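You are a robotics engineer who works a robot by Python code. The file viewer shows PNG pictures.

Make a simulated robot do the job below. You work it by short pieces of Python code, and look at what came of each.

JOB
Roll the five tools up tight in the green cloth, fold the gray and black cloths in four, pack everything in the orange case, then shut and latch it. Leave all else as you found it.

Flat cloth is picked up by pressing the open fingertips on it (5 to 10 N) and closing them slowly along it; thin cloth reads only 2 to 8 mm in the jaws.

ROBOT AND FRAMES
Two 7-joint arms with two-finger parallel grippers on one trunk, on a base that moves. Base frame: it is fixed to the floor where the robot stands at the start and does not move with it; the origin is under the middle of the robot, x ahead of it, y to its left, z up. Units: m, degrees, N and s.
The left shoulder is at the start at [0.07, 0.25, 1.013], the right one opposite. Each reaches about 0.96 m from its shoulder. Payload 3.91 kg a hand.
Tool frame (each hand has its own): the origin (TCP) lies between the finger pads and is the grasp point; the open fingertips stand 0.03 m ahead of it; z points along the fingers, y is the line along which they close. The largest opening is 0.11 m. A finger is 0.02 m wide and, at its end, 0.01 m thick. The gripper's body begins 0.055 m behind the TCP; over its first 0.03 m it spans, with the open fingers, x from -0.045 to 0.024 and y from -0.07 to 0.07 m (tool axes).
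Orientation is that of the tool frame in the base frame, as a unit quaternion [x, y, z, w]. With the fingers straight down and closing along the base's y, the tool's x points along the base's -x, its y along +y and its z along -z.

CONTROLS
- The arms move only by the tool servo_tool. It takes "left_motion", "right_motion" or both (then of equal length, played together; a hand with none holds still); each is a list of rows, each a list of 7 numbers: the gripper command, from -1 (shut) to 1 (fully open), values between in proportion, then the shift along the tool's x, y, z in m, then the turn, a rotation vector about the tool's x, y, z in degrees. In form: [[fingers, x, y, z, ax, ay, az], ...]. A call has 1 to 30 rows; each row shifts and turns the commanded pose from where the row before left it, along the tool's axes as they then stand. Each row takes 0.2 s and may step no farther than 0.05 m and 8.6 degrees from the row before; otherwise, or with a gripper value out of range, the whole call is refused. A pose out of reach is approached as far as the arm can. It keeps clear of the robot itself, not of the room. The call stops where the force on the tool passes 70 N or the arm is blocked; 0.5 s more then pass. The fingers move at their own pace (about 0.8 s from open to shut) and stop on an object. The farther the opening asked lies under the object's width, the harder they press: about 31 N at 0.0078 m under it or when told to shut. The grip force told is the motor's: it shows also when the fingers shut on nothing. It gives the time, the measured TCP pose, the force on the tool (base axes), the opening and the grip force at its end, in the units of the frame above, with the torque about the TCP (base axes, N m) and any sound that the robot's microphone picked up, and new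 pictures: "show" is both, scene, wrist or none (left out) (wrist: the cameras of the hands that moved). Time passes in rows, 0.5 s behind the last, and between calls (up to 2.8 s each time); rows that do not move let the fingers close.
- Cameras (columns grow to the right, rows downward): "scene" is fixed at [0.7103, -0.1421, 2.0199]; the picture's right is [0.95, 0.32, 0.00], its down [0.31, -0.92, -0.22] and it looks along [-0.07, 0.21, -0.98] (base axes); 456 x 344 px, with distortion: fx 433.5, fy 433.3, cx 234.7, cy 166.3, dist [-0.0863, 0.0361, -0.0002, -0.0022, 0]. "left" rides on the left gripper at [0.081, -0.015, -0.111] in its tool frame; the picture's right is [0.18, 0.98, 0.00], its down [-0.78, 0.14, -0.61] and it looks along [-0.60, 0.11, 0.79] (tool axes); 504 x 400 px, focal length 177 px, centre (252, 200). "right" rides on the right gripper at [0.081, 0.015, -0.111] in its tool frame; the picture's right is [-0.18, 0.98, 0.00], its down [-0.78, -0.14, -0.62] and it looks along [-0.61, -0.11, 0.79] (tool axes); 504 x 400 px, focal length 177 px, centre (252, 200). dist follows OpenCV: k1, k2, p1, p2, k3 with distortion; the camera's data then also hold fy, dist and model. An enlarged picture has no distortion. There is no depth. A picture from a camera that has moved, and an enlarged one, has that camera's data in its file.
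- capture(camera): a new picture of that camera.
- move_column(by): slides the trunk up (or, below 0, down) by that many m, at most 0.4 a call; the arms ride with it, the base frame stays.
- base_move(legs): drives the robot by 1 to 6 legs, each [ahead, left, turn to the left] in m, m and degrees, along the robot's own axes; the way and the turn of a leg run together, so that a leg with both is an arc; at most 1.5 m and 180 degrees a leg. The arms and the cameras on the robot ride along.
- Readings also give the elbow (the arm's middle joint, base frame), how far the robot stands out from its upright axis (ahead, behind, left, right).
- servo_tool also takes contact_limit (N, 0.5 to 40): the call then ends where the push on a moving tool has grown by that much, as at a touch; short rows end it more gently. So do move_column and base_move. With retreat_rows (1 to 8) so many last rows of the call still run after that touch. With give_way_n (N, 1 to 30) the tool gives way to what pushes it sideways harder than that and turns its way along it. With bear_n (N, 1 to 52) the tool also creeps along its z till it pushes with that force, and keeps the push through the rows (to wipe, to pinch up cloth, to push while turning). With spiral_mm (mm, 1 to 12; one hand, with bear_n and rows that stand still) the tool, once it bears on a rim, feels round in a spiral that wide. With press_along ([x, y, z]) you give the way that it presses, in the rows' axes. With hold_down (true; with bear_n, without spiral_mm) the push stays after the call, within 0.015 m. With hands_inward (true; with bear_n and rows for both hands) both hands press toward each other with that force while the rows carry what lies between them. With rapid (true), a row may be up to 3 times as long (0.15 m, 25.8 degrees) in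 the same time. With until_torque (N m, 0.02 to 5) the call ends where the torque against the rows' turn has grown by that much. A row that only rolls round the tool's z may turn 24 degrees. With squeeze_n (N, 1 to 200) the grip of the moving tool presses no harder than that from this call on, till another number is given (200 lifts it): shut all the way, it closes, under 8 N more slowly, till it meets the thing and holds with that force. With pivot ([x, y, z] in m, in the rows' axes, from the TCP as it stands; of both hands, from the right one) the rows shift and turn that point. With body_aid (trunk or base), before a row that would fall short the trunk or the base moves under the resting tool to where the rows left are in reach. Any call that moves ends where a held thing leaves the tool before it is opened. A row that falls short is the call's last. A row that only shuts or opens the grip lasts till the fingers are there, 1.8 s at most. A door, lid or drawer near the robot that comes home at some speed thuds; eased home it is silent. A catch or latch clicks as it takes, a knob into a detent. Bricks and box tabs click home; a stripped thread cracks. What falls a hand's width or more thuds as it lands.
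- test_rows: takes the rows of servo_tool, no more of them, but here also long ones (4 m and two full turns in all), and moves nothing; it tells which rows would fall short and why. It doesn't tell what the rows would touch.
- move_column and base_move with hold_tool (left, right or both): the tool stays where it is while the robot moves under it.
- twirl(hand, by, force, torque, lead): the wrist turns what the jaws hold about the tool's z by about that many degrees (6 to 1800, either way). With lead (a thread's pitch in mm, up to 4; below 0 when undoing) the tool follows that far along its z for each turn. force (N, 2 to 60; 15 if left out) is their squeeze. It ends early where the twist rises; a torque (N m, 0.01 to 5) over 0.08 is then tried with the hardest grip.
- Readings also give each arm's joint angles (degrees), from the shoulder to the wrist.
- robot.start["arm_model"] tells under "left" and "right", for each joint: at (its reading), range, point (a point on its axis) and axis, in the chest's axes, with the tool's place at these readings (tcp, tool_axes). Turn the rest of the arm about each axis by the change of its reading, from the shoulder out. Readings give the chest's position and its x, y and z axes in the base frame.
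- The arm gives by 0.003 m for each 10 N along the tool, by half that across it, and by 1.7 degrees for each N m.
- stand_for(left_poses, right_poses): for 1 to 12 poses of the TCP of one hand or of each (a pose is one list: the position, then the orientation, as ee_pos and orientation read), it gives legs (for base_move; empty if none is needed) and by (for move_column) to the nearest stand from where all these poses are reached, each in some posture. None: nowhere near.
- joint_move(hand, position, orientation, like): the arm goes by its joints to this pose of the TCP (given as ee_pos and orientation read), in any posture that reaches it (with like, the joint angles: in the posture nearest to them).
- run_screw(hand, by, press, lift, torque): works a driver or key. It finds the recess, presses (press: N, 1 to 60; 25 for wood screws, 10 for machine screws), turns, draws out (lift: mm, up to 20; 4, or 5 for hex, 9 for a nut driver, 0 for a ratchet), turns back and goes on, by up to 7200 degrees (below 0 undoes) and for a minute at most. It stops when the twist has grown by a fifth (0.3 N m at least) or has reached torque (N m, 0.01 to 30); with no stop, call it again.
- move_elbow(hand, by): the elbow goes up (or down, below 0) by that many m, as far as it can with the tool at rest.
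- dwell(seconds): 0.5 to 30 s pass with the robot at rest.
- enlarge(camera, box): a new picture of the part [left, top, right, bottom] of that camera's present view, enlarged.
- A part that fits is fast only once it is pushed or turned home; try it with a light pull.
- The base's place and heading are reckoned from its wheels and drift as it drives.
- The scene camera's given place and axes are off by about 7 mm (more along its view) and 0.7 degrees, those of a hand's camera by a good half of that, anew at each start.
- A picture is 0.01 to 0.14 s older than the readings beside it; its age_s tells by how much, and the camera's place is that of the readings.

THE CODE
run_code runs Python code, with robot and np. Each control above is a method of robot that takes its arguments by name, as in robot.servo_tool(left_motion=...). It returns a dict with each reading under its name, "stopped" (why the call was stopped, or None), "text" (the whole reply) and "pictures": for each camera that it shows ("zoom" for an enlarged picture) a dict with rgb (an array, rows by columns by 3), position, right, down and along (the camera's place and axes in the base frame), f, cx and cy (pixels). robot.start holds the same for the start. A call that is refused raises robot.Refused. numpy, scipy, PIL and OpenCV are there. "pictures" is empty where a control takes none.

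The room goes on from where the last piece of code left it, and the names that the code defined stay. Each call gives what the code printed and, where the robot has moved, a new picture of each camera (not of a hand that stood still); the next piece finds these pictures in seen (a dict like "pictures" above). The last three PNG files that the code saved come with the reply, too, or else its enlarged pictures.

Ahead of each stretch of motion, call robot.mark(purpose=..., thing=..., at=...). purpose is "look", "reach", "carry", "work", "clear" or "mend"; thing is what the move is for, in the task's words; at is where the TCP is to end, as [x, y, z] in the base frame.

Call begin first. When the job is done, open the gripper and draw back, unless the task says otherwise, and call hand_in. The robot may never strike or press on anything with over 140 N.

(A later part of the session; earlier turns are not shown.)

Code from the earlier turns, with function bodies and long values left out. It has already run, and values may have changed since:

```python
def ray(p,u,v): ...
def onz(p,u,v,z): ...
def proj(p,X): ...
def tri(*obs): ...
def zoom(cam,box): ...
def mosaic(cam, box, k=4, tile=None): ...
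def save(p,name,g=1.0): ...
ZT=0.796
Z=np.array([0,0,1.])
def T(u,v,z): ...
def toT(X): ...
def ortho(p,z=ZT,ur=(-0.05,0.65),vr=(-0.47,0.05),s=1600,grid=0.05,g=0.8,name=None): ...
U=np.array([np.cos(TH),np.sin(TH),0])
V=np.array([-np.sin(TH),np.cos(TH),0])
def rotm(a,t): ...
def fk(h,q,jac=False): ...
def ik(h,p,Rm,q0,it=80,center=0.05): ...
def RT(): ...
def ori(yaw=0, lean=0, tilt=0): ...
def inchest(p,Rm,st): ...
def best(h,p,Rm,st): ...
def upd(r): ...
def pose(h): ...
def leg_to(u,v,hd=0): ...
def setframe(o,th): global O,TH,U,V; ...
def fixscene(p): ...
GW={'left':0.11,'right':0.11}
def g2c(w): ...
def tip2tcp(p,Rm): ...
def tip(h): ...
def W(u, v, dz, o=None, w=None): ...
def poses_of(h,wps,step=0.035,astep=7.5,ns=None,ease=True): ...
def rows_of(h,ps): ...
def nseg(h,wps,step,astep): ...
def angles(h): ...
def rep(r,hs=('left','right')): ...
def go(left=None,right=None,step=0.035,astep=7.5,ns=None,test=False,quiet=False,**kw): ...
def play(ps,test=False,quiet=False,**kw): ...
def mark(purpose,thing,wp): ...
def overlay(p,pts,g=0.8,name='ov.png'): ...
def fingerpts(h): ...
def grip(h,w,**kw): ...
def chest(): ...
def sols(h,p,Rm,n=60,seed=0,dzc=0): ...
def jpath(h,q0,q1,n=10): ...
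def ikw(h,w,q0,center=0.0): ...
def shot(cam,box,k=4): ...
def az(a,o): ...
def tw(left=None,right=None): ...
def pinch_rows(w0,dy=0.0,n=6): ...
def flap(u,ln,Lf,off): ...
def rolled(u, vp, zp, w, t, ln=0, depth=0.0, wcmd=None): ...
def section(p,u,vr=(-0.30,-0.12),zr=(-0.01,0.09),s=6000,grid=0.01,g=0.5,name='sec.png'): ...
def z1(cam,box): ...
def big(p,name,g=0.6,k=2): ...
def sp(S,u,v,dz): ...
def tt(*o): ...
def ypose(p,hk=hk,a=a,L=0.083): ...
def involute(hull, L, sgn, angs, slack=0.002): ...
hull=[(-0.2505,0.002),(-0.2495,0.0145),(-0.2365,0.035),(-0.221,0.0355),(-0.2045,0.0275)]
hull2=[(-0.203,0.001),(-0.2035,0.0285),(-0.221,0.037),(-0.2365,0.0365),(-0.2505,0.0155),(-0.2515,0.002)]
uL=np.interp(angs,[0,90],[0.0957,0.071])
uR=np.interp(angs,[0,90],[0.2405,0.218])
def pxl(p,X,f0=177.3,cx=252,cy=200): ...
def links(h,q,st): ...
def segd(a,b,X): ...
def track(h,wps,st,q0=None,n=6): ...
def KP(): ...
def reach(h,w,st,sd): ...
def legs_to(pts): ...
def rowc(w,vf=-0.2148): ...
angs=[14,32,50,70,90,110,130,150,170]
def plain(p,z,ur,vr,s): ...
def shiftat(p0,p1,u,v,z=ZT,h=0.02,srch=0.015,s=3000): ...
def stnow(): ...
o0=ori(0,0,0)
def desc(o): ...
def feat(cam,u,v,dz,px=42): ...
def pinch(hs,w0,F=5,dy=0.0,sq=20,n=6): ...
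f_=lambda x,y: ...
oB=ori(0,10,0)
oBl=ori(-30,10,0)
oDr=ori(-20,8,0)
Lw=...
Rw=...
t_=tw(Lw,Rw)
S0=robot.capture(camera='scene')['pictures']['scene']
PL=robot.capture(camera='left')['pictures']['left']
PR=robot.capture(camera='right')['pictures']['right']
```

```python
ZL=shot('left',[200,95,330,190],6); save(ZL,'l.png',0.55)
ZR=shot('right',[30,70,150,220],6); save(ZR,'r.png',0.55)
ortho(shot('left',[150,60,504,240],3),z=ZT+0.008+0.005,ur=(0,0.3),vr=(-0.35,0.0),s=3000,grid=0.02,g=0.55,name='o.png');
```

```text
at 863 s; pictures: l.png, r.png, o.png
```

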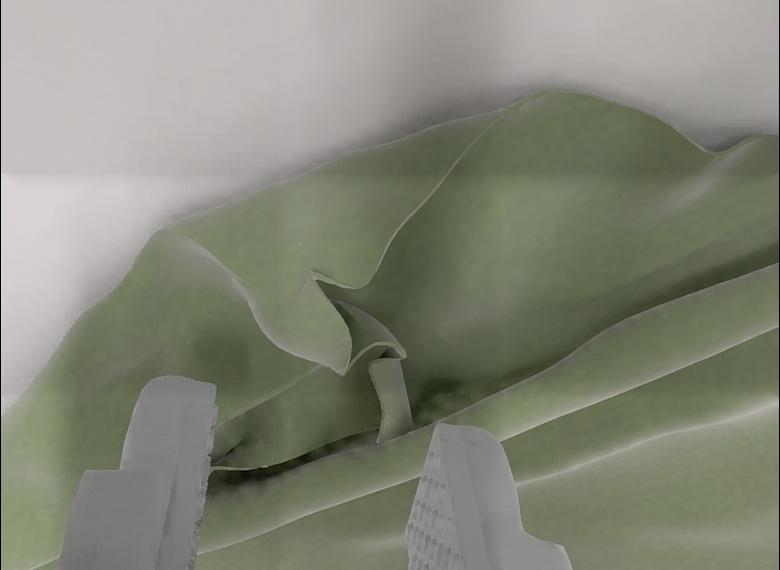

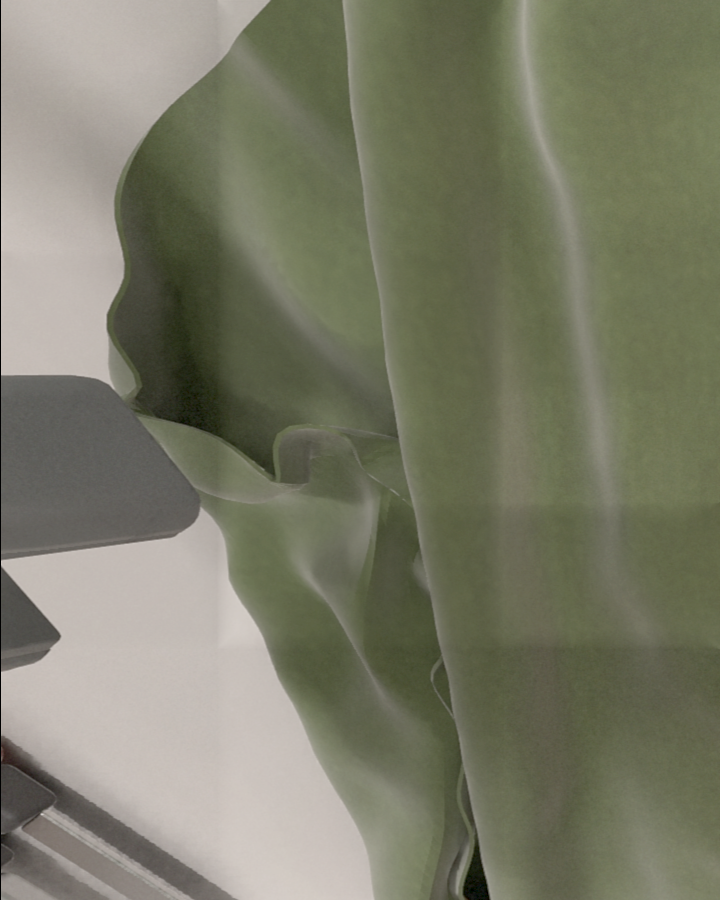

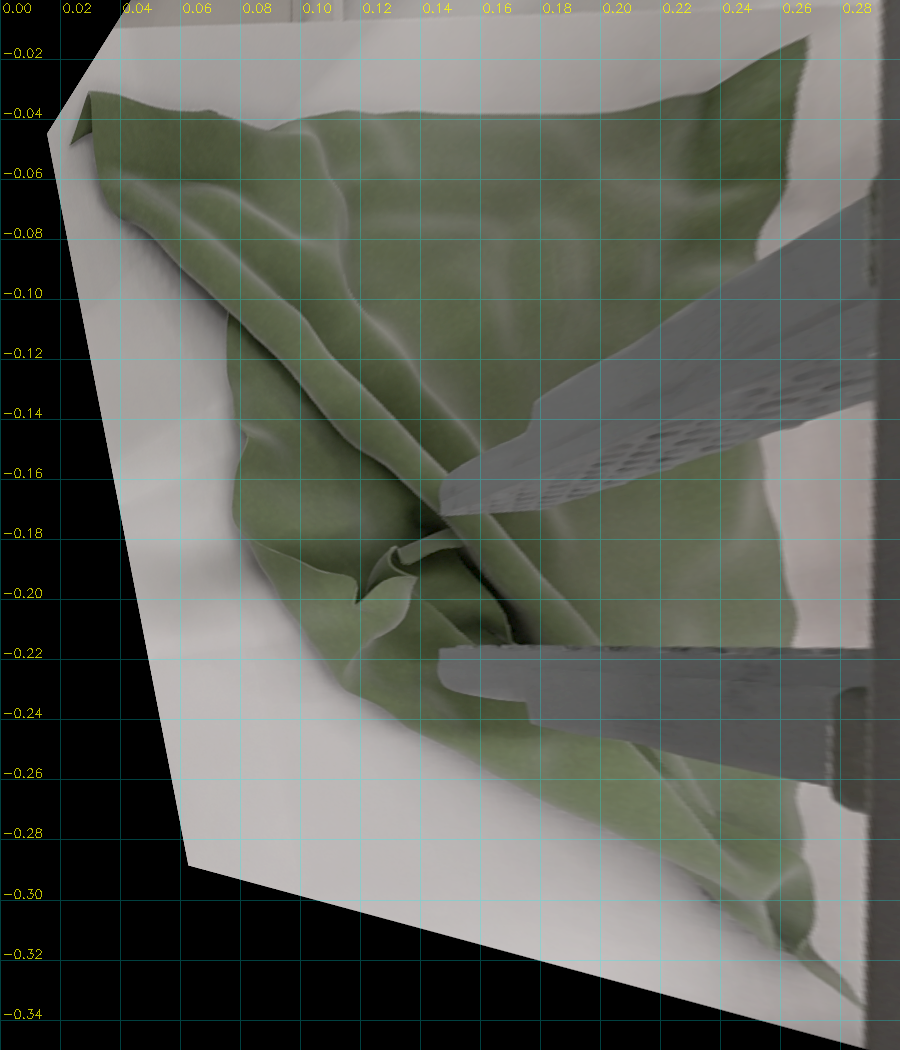

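```python
def epi(pa,xy,pb,dzs):
    o,d=ray(pa,*xy); out=[]
    for dz in dzs:
        X=o+d*((ZT+dz-o[2])/d[2]); out.append((toT(X)[:2].round(3),dz,proj(pb,X+ (0.008*-Z if pa is ZL else 0.008*Z))[0].round()))
    return out
for xy in [(343,374),(314,273),(405,357),(380,440)]:
    print(xy); 
    for e in epi(ZL,xy,ZR,[0.01,0.015,0.02,0.025,0.03,0.035,0.04]): print('  ',e)
```

```text
(343, 374)
   (array([ 0.141, -0.192]), 0.01, array([484., 532.]))
   (array([ 0.137, -0.193]), 0.015, array([441., 524.]))
   (array([ 0.132, -0.193]), 0.02, array([395., 515.]))
   (array([ 0.128, -0.194]), 0.025, array([346., 506.]))
   (array([ 0.124, -0.195]), 0.03, array([294., 496.]))
   (array([ 0.119, -0.196]), 0.035, array([238., 485.]))
   (array([ 0.115, -0.196]), 0.04, array([178., 474.]))
(314, 273)
   (array([ 0.119, -0.202]), 0.01, array([343., 456.]))
   (array([ 0.116, -0.202]), 0.015, array([299., 448.]))
   (array([ 0.112, -0.202]), 0.02, array([251., 439.]))
   (array([ 0.108, -0.203]), 0.025, array([201., 430.]))
   (array([ 0.104, -0.203]), 0.03, array([147., 420.]))
   (array([ 0.101, -0.204]), 0.035, array([ 89., 409.]))
   (array([ 0.097, -0.204]), 0.04, array([ 27., 397.]))
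(405, 357)
   (array([ 0.135, -0.181]), 0.01, array([487., 473.]))
   (array([ 0.13 , -0.182]), 0.015, array([442., 465.]))
   (array([ 0.126, -0.183]), 0.02, array([395., 456.]))
   (array([ 0.122, -0.184]), 0.025, array([344., 446.]))
   (array([ 0.118, -0.185]), 0.03, array([290., 436.]))
   (array([ 0.113, -0.186]), 0.035, array([232., 425.]))
   (array([ 0.109, -0.188]), 0.04, array([170., 414.]))
(380, 440)
   (array([ 0.157, -0.181]), 0.01, array([594., 574.]))
   (array([ 0.152, -0.182]), 0.015, array([552., 566.]))
   (array([ 0.148, -0.183]), 0.02, array([507., 557.]))
   (array([ 0.142, -0.184]), 0.025, array([458., 548.]))
   (array([ 0.138, -0.185]), 0.03, array([407., 538.]))
   (array([ 0.133, -0.186]), 0.035, array([352., 528.]))
   (array([ 0.128, -0.187]), 0.04, array([293., 517.]))
at 863 s; pictures: none, as the robot has not moved
```

```python
ZR2=shot('right',[140,60,320,230],4); save(ZR2,'r.png',0.55)
ortho(ZR2,z=ZT+0.003,ur=(0.14,0.3),vr=(-0.16,0.0),s=5000,grid=0.01,g=0.55,name='o.png');
```

```text
at 863 s; pictures: r.png, o.png
```

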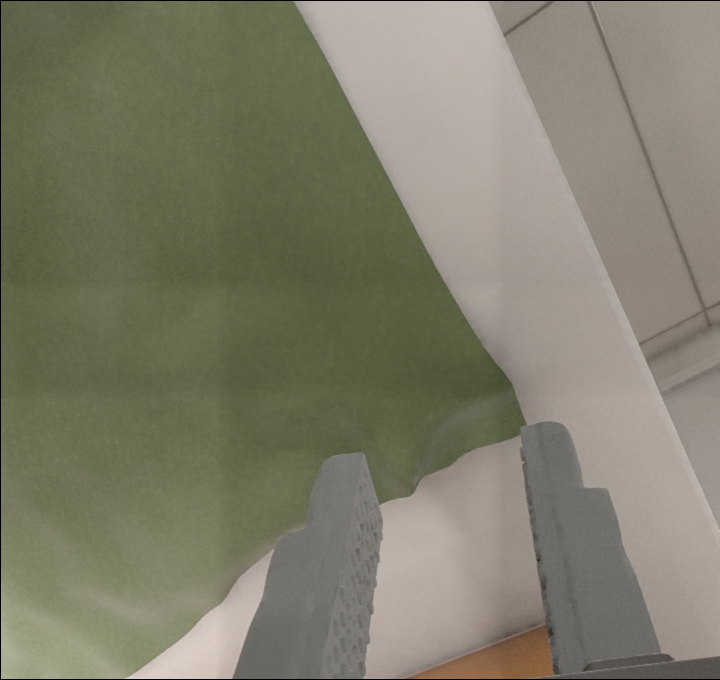

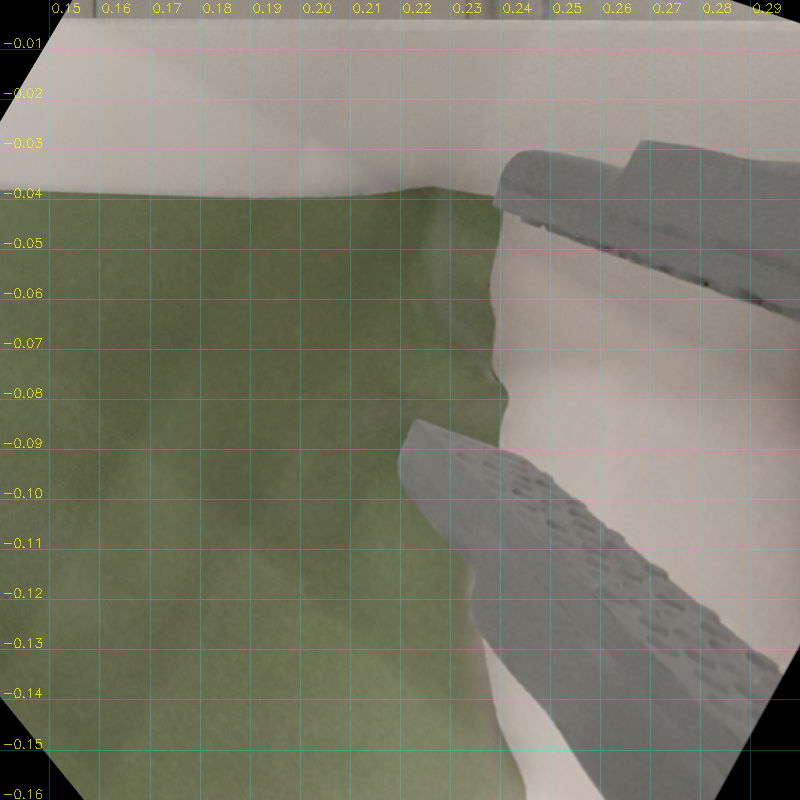

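```python
ZL2=shot('left',[290,170,374,240],6); save(ZL2,'l.png',0.55)
o,d=ray(ZR2,525,433)
for dz in [0.002,0.01,0.02,0.03]:
    X=o+d*((ZT+dz-o[2])/d[2]); print(dz,toT(X).round(3),proj(ZL2,X+0.008*Z+0.003*U+0.003*V).round())
```

```text
0.002 [ 0.241 -0.041  0.798] [[256. 277.]]
0.01 [ 0.238 -0.04   0.806] [[274. 297.]]
0.02 [ 0.234 -0.038  0.816] [[296. 323.]]
0.03 [ 0.229 -0.036  0.826] [[320. 351.]]
at 863 s; pictures: l.png
```

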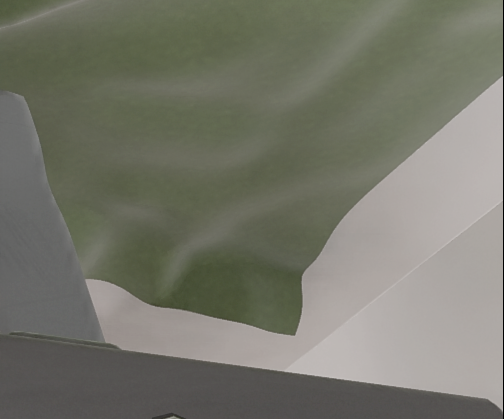

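```python
oL=ori(0,16,0); oR=ori(-20,-2,0)
wl=W(0.1265,-0.193,0.019,oL,0.031); wr=W(0.222,-0.0615,0.006,oR,0.030)
mark('mend','green cloth',wl)
go(left=[W(0.126,-0.194,0.04,oL,0.031),wl],right=[W(0.222,-0.061,0.028,oR,0.03),wr],ns=[2,3])
grip('left',0.0,squeeze_n=15)
pinch('right',0.030,F=5)
PL=robot.capture(camera='left')['pictures']['left']; PR=robot.capture(camera='right')['pictures']['right']
save(z1('left',[190,110,320,213]),'l.png',0.55); save(z1('right',[190,120,320,223]),'r.png',0.55)
```

```text
t 864.8 stopped: None
  left tip [ 0.1262 -0.193 ] dz 0.0184 z [ 0.27  0.   -0.96] y [0. 1. 0.] w 0.0312 gf 0.1 F [-1.1 -0.5  0.1] q [84, 13, -114, 111, -122, 74, -71] elb [0.12 0.15 1.16]
  right tip [ 0.2228 -0.0607] dz 0.0062 z [-0.04 -0.   -1.  ] y [ 0.34  0.94 -0.01] w 0.0309 gf 0.1 F [-0.3  0.6 -0.4] q [70, 0, -91, 72, 73, -84, 92] elb [ 0.1  -0.4   1.07]
  > left joints allow a turn about the tool's z of: [120.0, -290.0]
  > right joints allow a turn about the tool's z of: [80.0, -260.0]
t 866.4 stopped: None
  left tip [ 0.1259 -0.1937] dz 0.0189 z [ 0.28  0.   -0.96] y [0.01 1.   0.01] w 0.0024 gf 17.2 F [-1.2 -0.4  0. ] q [84, 13, -114, 112, -122, 74, -71] elb [0.13 0.14 1.16]
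  > left joints allow a turn about the tool's z of: [120.0, -290.0]
t 867.5 stopped: None
  right tip [ 0.2224 -0.0606] dz 0.0013 z [-0.04  0.   -1.  ] y [ 0.34  0.94 -0.01] w 0.0297 gf 0.1 F [-0.4  0.5  6.6] q [69, 0, -91, 72, 72, -84, 92] elb [ 0.1  -0.4   1.07]
  > right joints allow a turn about the tool's z of: [80.0, -260.0]
t 870.9 stopped: None
  right tip [ 0.2224 -0.0604] dz 0.0014 z [-0.04 -0.   -1.  ] y [ 0.34  0.94 -0.01] w 0.0021 gf 19.7 F [-0.5  0.2  4.2] q [69, 0, -91, 72, 72, -84, 92] elb [ 0.1  -0.4   1.07]
  > right joints allow a turn about the tool's z of: [80.0, -260.0]
at 871 s; pictures: scene, right, left, l.png, r.png
```

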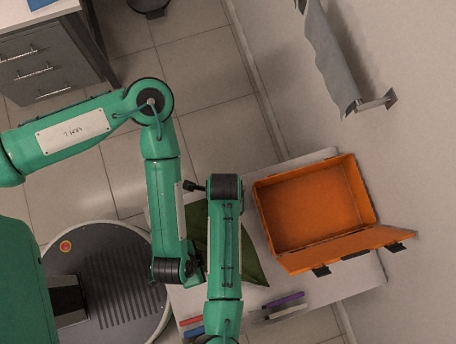

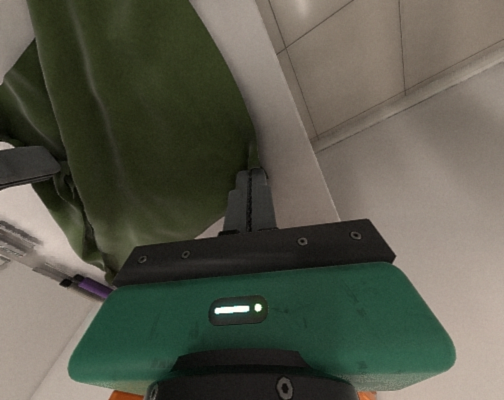

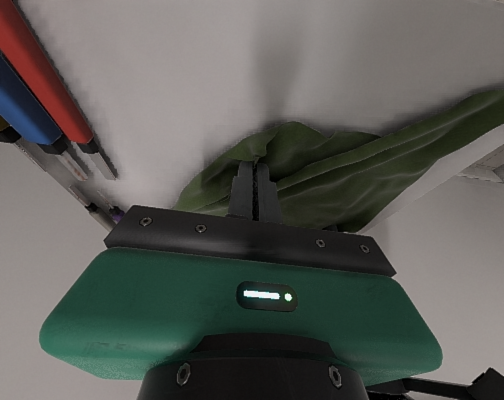

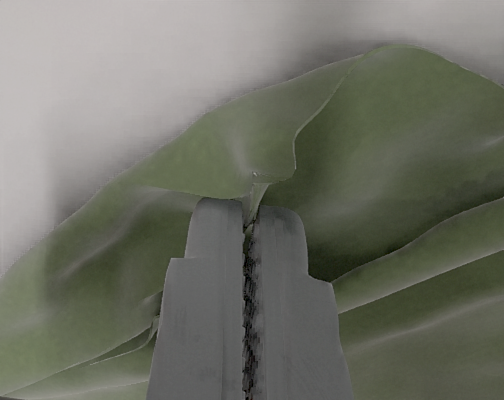

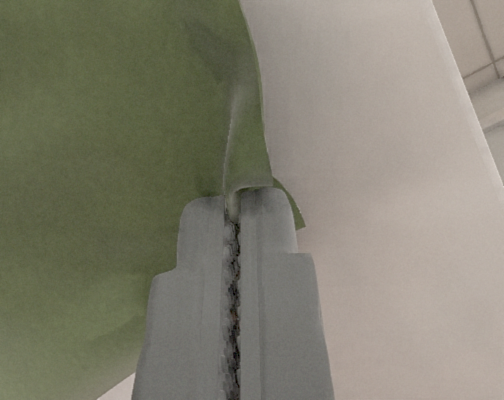

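```python
oR2=ori(-20,3,0)
wl=W(0.037,-0.285,0.035,ori(0,16,0))
mark('mend','green cloth',wl)
go(left=[W(0.115,-0.205,0.05,oL),W(0.065,-0.256,0.05,oL)],right=[W(0.228,-0.056,0.012,oR),W(0.24,-0.046,0.012,oR2)],ns=[3,5])
r=go(left=[wl],ns=[5],contact_limit=3)
save(shot('left',[120,60,420,260],3),'l.png',0.55)
```

```text
t 872.9 stopped: None
  left tip [ 0.0652 -0.2561] dz 0.0510 z [ 0.27 -0.   -0.96] y [-0.  1. -0.] w 0.0024 gf 17.2 F [-0.6 -0.  -0.1] q [84, 3, -110, 113, -119, 81, -62] elb [0.13 0.07 1.16]
  right tip [ 0.2402 -0.0472] dz 0.0097 z [ 0.05  0.   -1.  ] y [0.34 0.94 0.02] w 0.0021 gf 19.5 F [-0.5  0.3 -0.5] q [70, -2, -91, 71, 69, -82, 93] elb [ 0.1  -0.39  1.08]
  > left joints allow a turn about the tool's z of: [120.0, -270.0]
  > right joints allow a turn about the tool's z of: [80.0, -260.0]
t 875.4 stopped: stopped in row 5 (left hand): the force on the tool changed by as much as was asked; the commanded pose now lies on the row's line, as far along as the tool got
  left tip [ 0.0441 -0.278 ] dz 0.0382 z [ 0.27 -0.   -0.96] y [-0.  1. -0.] w 0.0024 gf 15.8 F [ 0.7  1.3 -0.2] q [82, -1, -110, 112, -120, 82, -59] elb [0.13 0.05 1.15]
  > left joints allow a turn about the tool's z of: [120.0, -260.0]
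  > stopped in row 5 (left hand): the force on the tool changed by as much as was asked; the commanded pose now lies on the row's line, as far along as the tool got
at 875 s; pictures: scene, right, left, l.png
```

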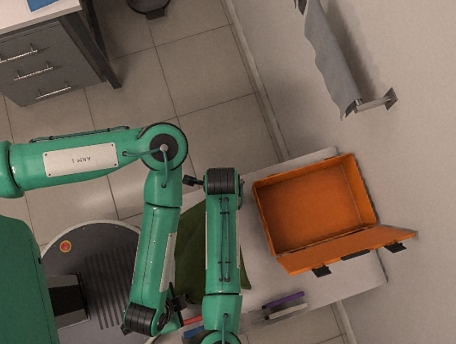

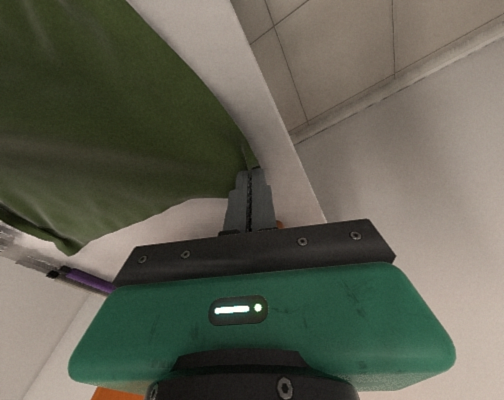

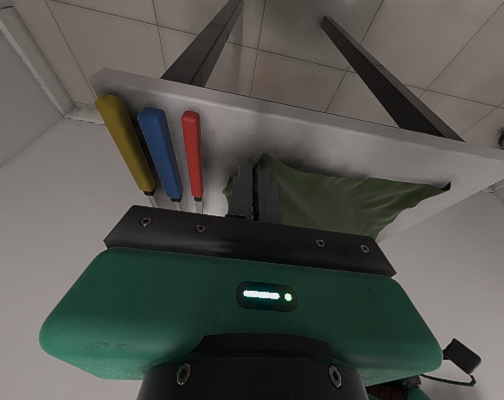

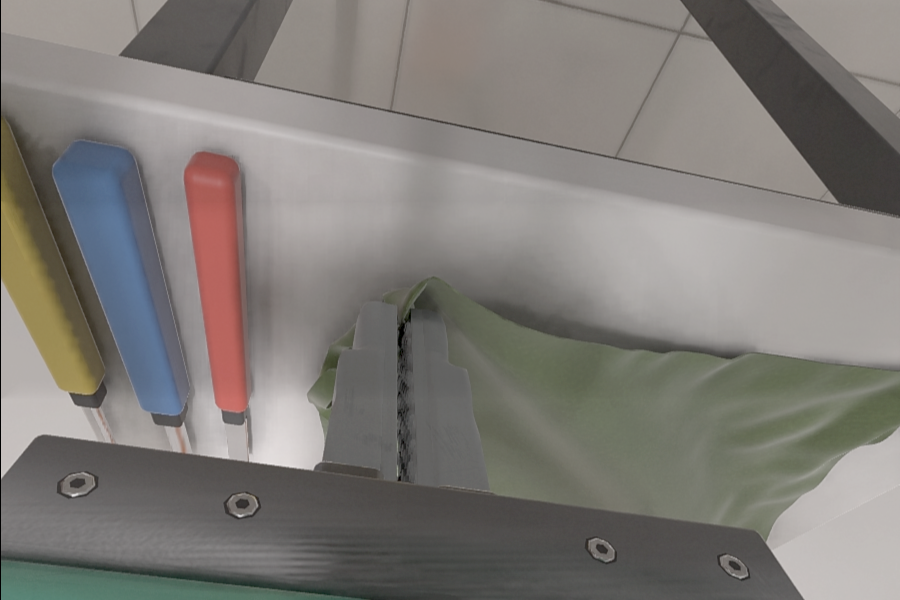

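```python
ZR=shot('right',[0,0,300,300],3); save(ZR,'r.png',0.55)
SS=shot('scene',[150,160,330,344],4); ortho(SS,z=ZT+0.003,ur=(-0.03,0.37),vr=(-0.43,0.02),s=2200,g=0.7,name='o.png')
ZL=shot('left',[200,110,504,260],3); ortho(ZL,z=ZT+0.011,ur=(-0.03,0.37),vr=(-0.43,0.02),s=2200,g=0.6,name='o2.png');
```

```text
at 875 s; pictures: r.png, o.png, o2.png
```

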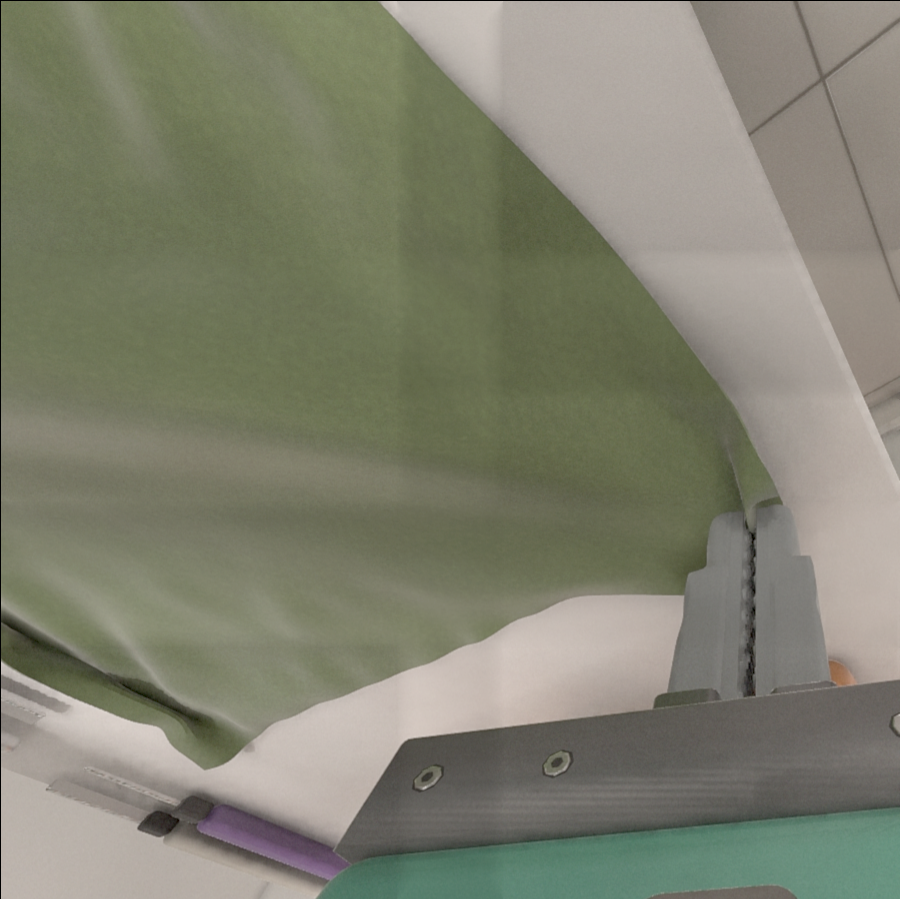

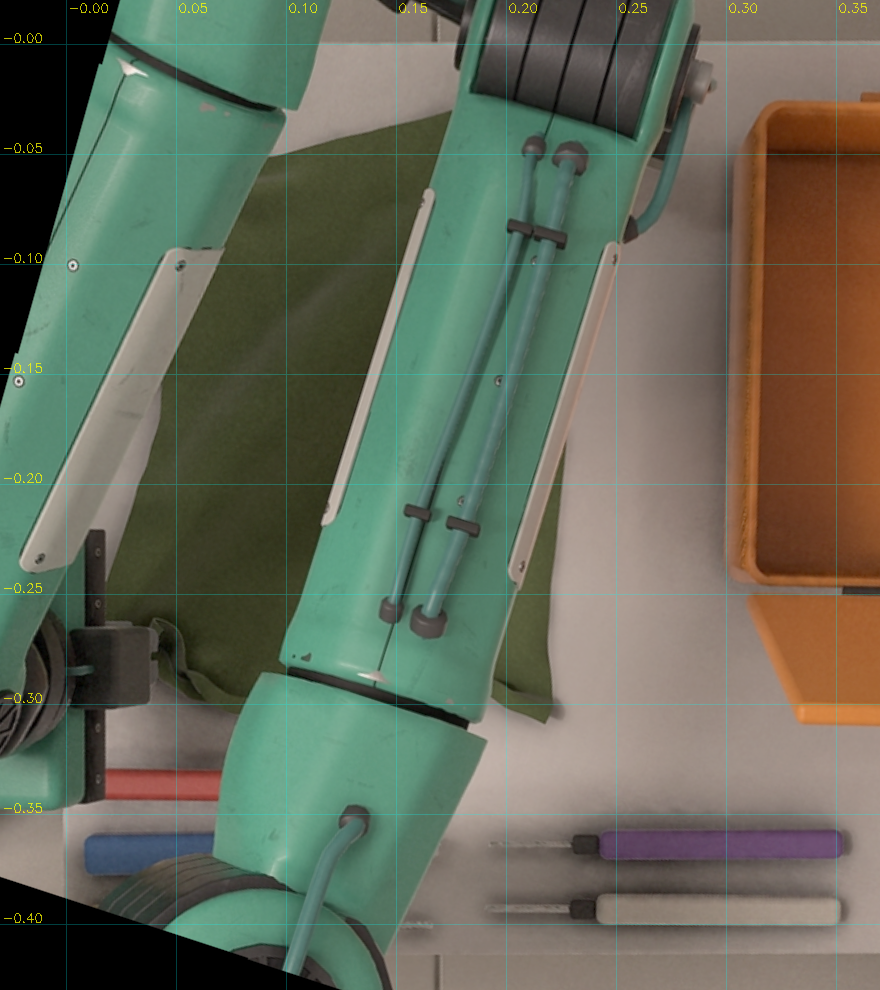

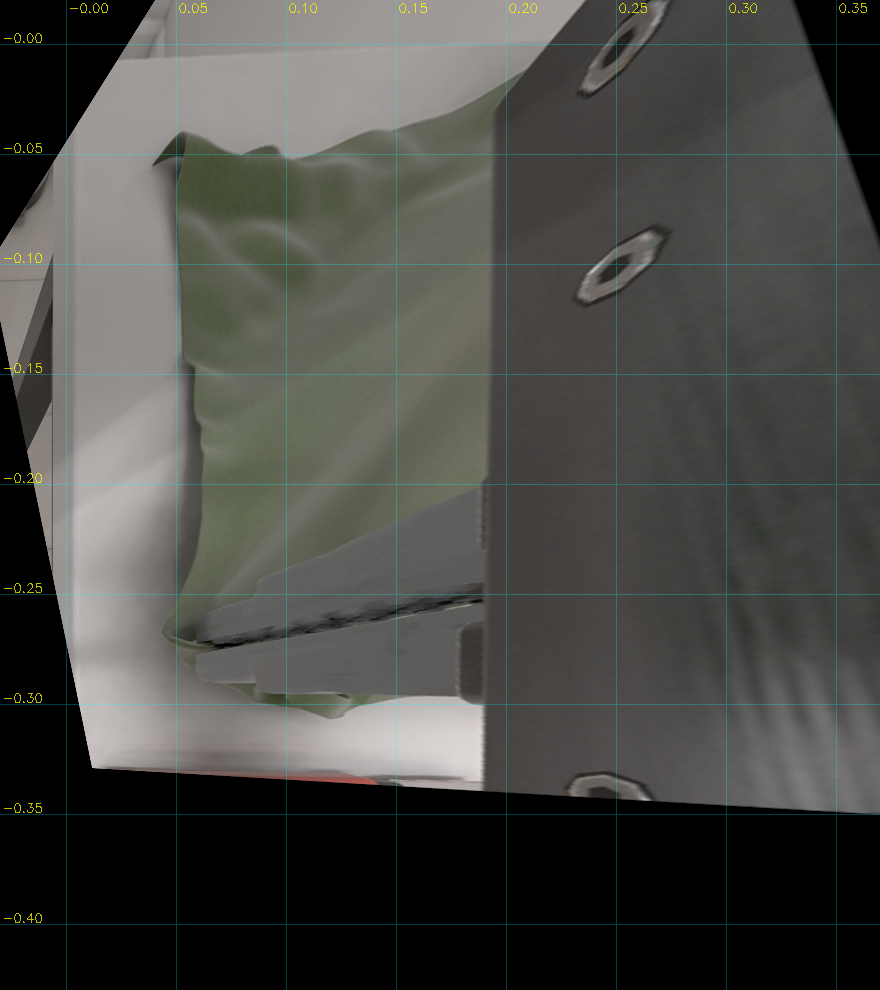

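```python
x,y=proj(S0,T(0.05,-0.28,ZT+0.02))[0]; print(x,y)
save(z1('scene',[x-38,y-29,x+38,y+29]),'s.png',0.55)
save(z1('left',[200,135,284,202]),'l.png',0.5)
save(z1('right',[0,190,100,270]),'r.png',0.5)
```

```text
187.71820134561796 299.0363136029341
at 875 s; pictures: s.png, l.png, r.png
```

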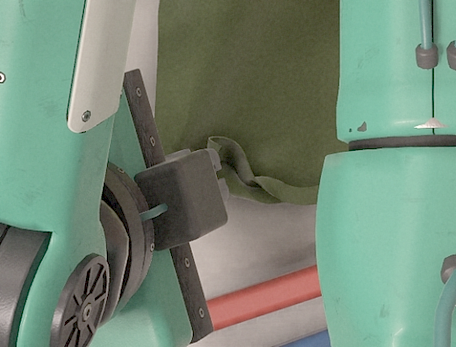

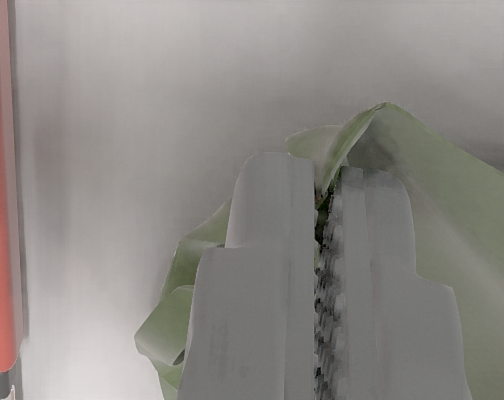

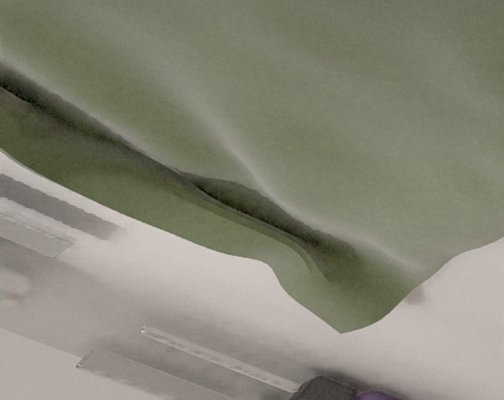

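```python
wl=W(0.038,-0.284,0.016,ori(0,12,0))
mark('mend','green cloth',wl)
go(left=[wl],right=[W(0.241,-0.047,0.005,oR2)],ns=[3],quiet=True)
wl2=W(0.045,-0.27,0.10,ori(0,12,0),0.035); wr2=W(0.228,-0.07,0.10,ori(-8,3,0),0.035)
mark('clear','green cloth',wl2)
go(left=[W(0.038,-0.284,0.018,ori(0,12,0),0.022),W(0.038,-0.284,0.035,ori(0,12,0),0.035),wl2],right=[W(0.241,-0.047,0.007,oR2,0.022),W(0.24,-0.047,0.03,oR2,0.035),wr2],ns=[2,2,3])
ZR=shot('right',[0,0,340,280],3); save(ZR,'r.png',0.55)
ortho(ZR,z=ZT+0.003,ur=(-0.03,0.37),vr=(-0.43,0.02),s=2200,g=0.6,name='o.png')
ZL=shot('left',[170,80,504,260],3); ortho(ZL,z=ZT+0.011,ur=(-0.03,0.37),vr=(-0.43,0.02),s=2200,g=0.6,name='o2.png');
```

```text
t 878.7 stopped: None
  left tip [ 0.0447 -0.2696] dz 0.0995 z [ 0.2  -0.   -0.98] y [ 0.  1. -0.] w 0.0345 gf 0.1 F [-1.1 -0.5 -0.1] q [87, 2, -104, 115, -110, 84, -63] elb [0.13 0.07 1.19]
  right tip [ 0.228  -0.0705] dz 0.0997 z [ 0.06  0.01 -1.  ] y [0.14 0.99 0.02] w 0.0351 gf 0.1 F [-0.   0.1 -0.4] q [77, 3, -88, 83, 73, -88, 86] elb [ 0.11 -0.43  1.12]
  > left joints allow a turn about the tool's z of: [110.0, -100.0]
  > right joints allow a turn about the tool's z of: [90.0, -260.0]
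at 879 s; pictures: scene, right, left, r.png, o.png, o2.png
```

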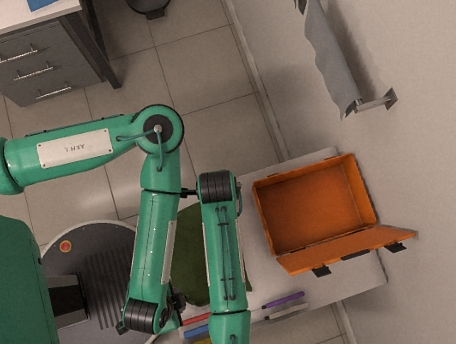

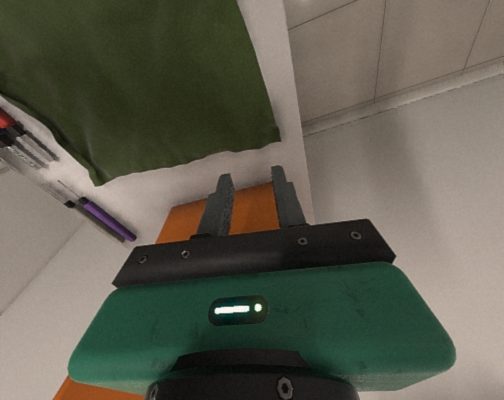

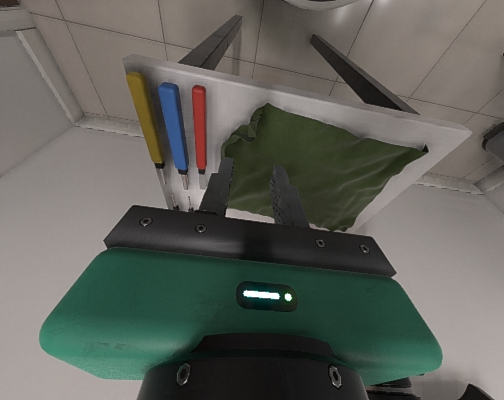

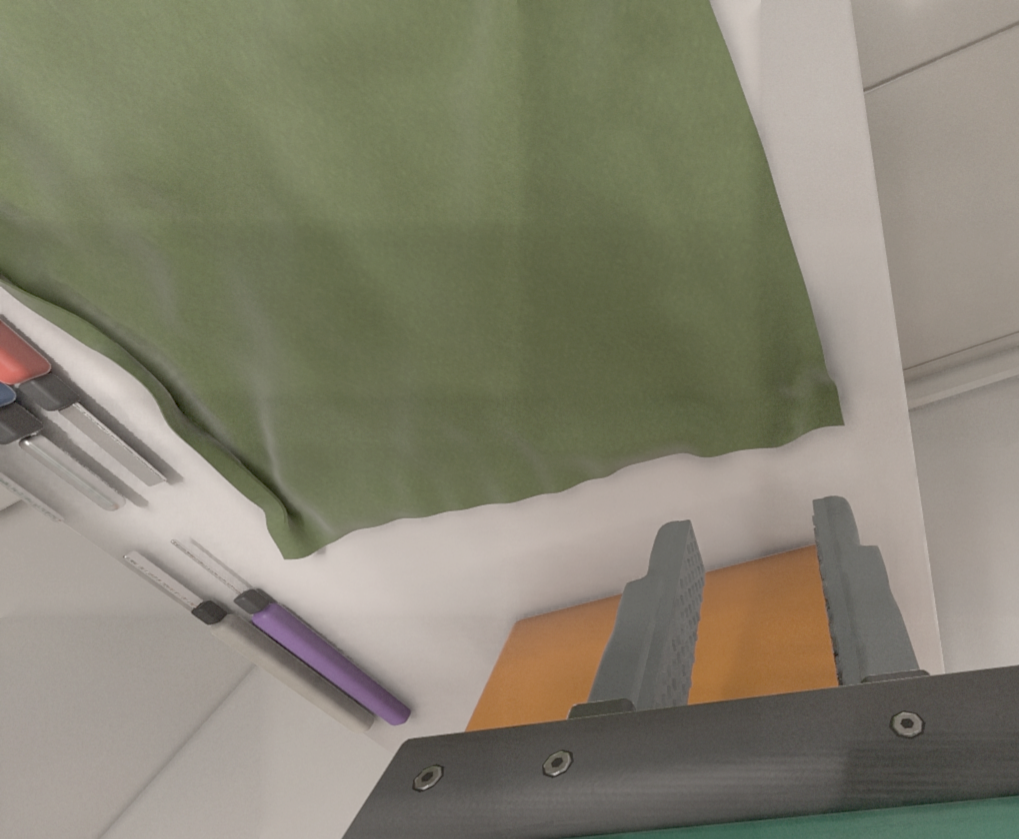

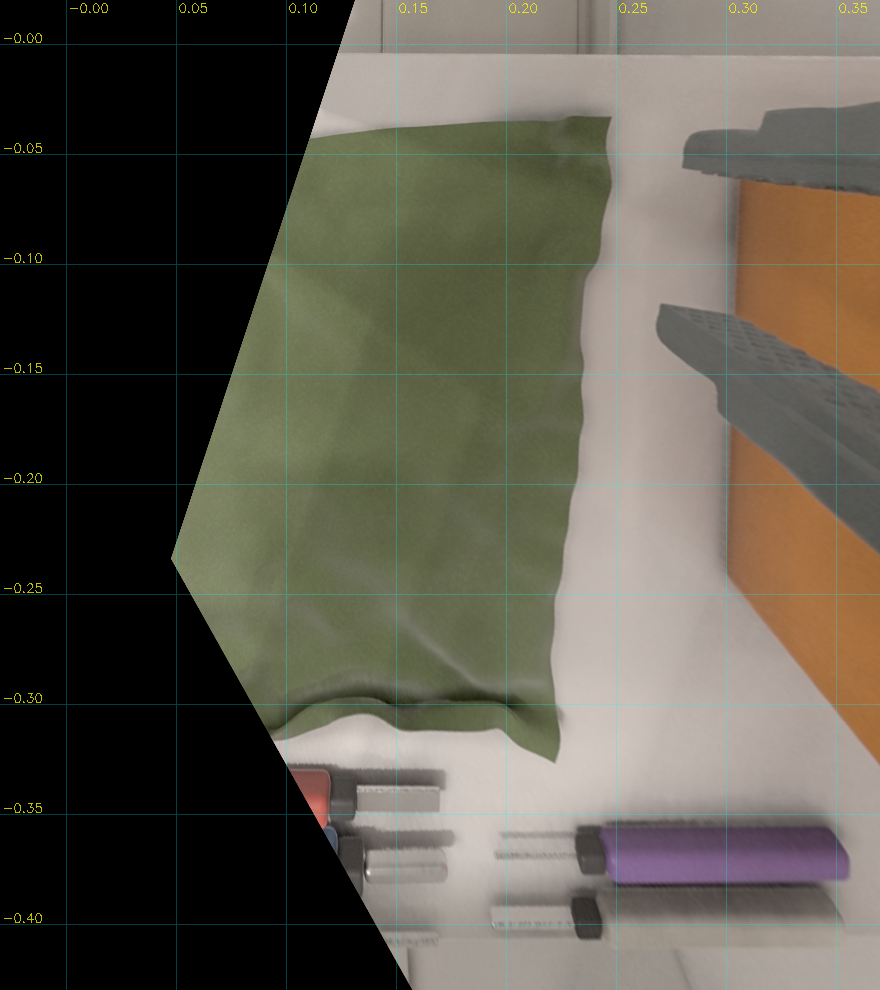

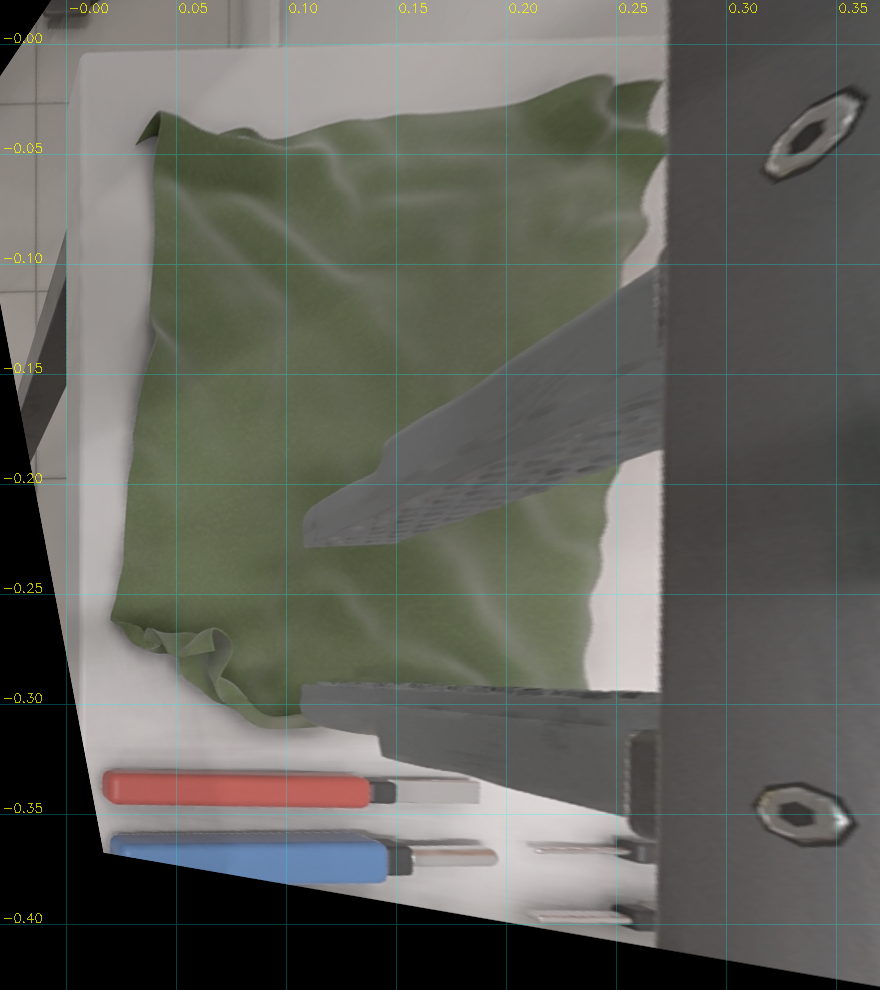

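```python
print(hull,hull2,angs,uL,uR)
oL=ori(0,12,0)
Lw=[W(0.045,-0.15,0.105,oL,0.035),W(0.05,-0.035,0.10,oL,0.035),W(0.05,-0.03,0.10,oL,0.035)]
Rw=[W(0.222,-0.2,0.10,ori(-4,2,0),0.05),W(0.15,-0.33,0.09,ori(0,0,0),0.075),W(0.076,-0.368,0.06,ori(0,0,0),0.088)]
r=tw(Lw,Rw)
if 'every row' in r['text']:
    mark('reach','tools',Rw[-1])
    go(left=Lw,right=Rw,ns=[4,5,4])
    ZR=shot('right',[130,40,380,230],3); save(ZR,'r.png',0.6)
    ortho(ZR,z=ZT+0.014,ur=(-0.02,0.22),vr=(-0.43,-0.26),s=4000,grid=0.01,g=0.6,name='o.png')
    SS=shot('scene',[150,160,330,344],4); ortho(SS,z=ZT+0.003,ur=(-0.03,0.37),vr=(-0.43,0.02),s=2200,g=0.7,name='o2.png')
```

```text
[(-0.2505, 0.002), (-0.2495, 0.0145), (-0.2365, 0.035), (-0.221, 0.0355), (-0.2045, 0.0275)] [(-0.203, 0.001), (-0.2035, 0.0285), (-0.221, 0.037), (-0.2365, 0.0365), (-0.2505, 0.0155), (-0.2515, 0.002)] [14, 32, 50, 70, 90, 110, 130, 150, 170] [0.09350444 0.08966222 0.08527111 0.08060556 0.07594    0.071
 0.071      0.071      0.071     ] [0.2385  0.235   0.231   0.22675 0.2225  0.218   0.218   0.218   0.218  ]
every row is in reach
t 881.8 stopped: None
  left tip [ 0.0499 -0.0301] dz 0.0994 z [ 0.21 -0.   -0.98] y [ 0.  1. -0.] w 0.0345 gf 0.0 F [-1.  -0.4 -0.1] q [91, 41, -112, 139, -119, 78, -76] elb [0.05 0.32 1.21]
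  right tip [ 0.0757 -0.3675] dz 0.0611 z [-0.01 -0.   -1.  ] y [-0.  1. -0.] w 0.0882 gf 0.0 F [-0.1  0.4 -0.1] q [70, 51, -91, 127, 70, -85, 76] elb [-0.03 -0.72  1.12]
  > left joints allow a turn about the tool's z of: [110.0, -270.0]
  > right joints allow a turn about the tool's z of: [100.0, -250.0]
at 882 s; pictures: scene, right, left, r.png, o.png, o2.png
```

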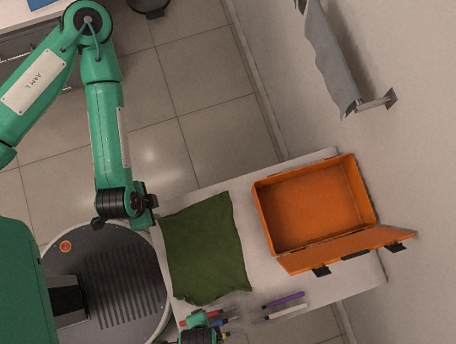

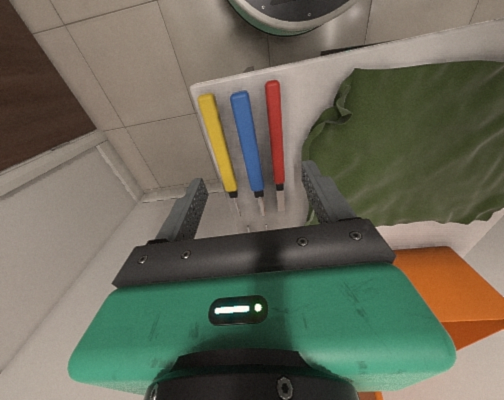

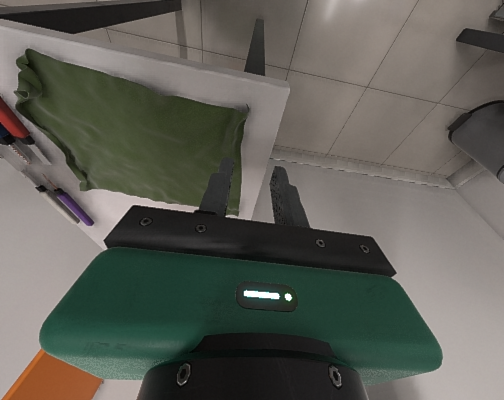

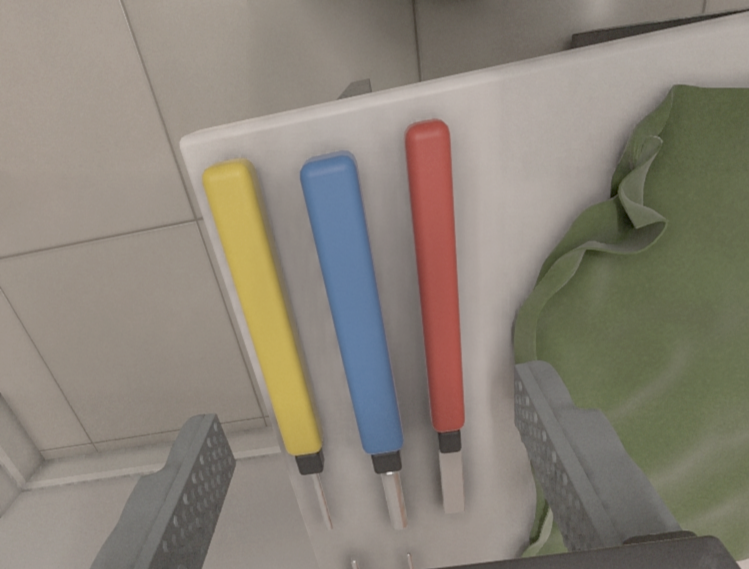

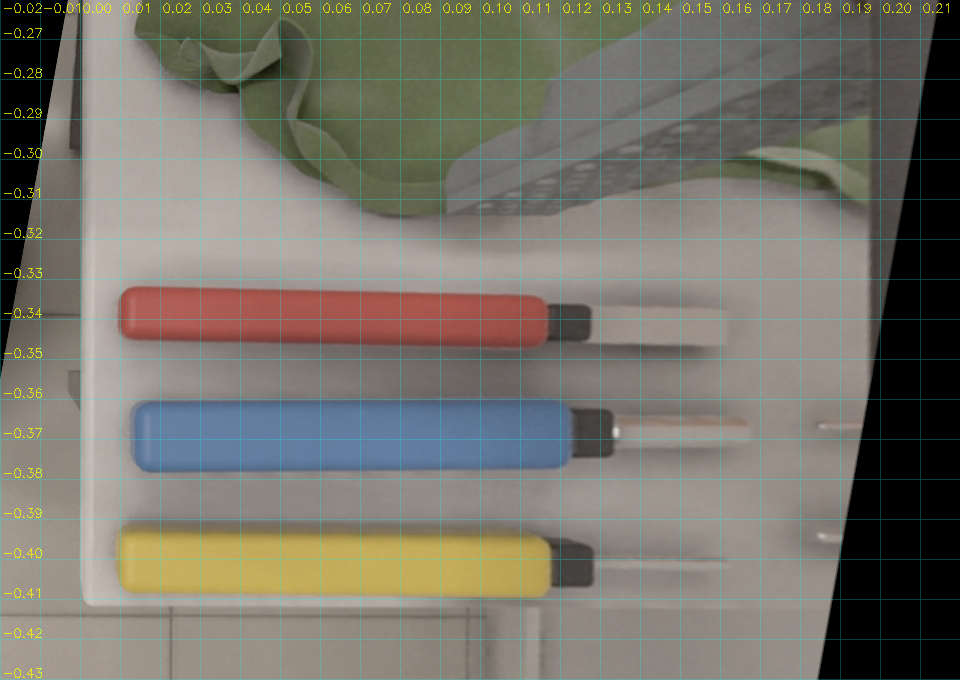

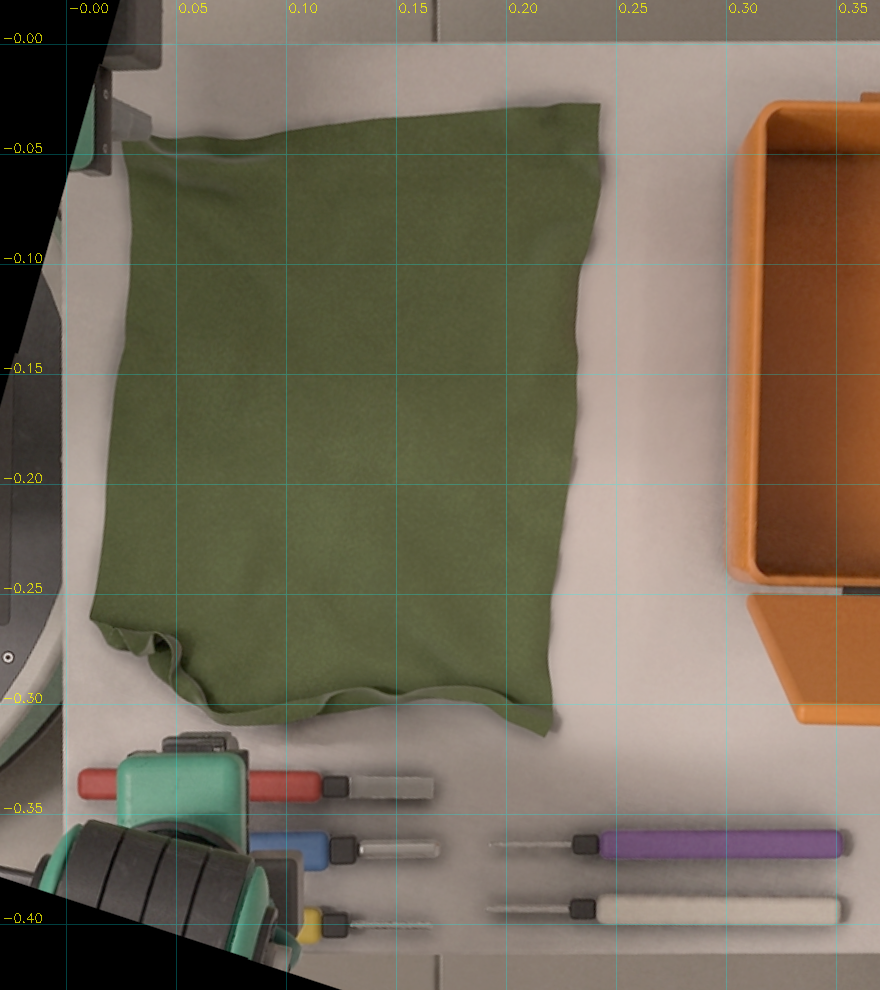

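```python
w1=W(0.072,-0.371,0.0035,o0,0.088)
mark('reach','tools',w1)
go(right=[W(0.072,-0.371,0.025,o0,0.088),w1],ns=[2,3],quiet=True)
# close gently in steps so the tools slide together
r=upd(robot.servo_tool(right_motion=[[g2c(w),0,0,0,0,0,0] for w in (0.080,0.072,0.064,0.056,0.049,0.03,0.03,0.03)],squeeze_n=20)); GW['right']=0.03; rep(r,['right'])
save(z1('right',[170,70,340,205]),'r.png',0.6)
```

```text
t 890.8 stopped: None
  right tip [ 0.0716 -0.3712] dz 0.0037 z [ 0. -0. -1.] y [-0.  1. -0.] w 0.0468 gf 18.3 F [0.  0.6 2.2] q [65, 50, -95, 124, 63, -80, 76] elb [-0.04 -0.72  1.1 ]
  > right joints allow a turn about the tool's z of: [100.0, -260.0]
at 892 s; pictures: scene, right, r.png
```

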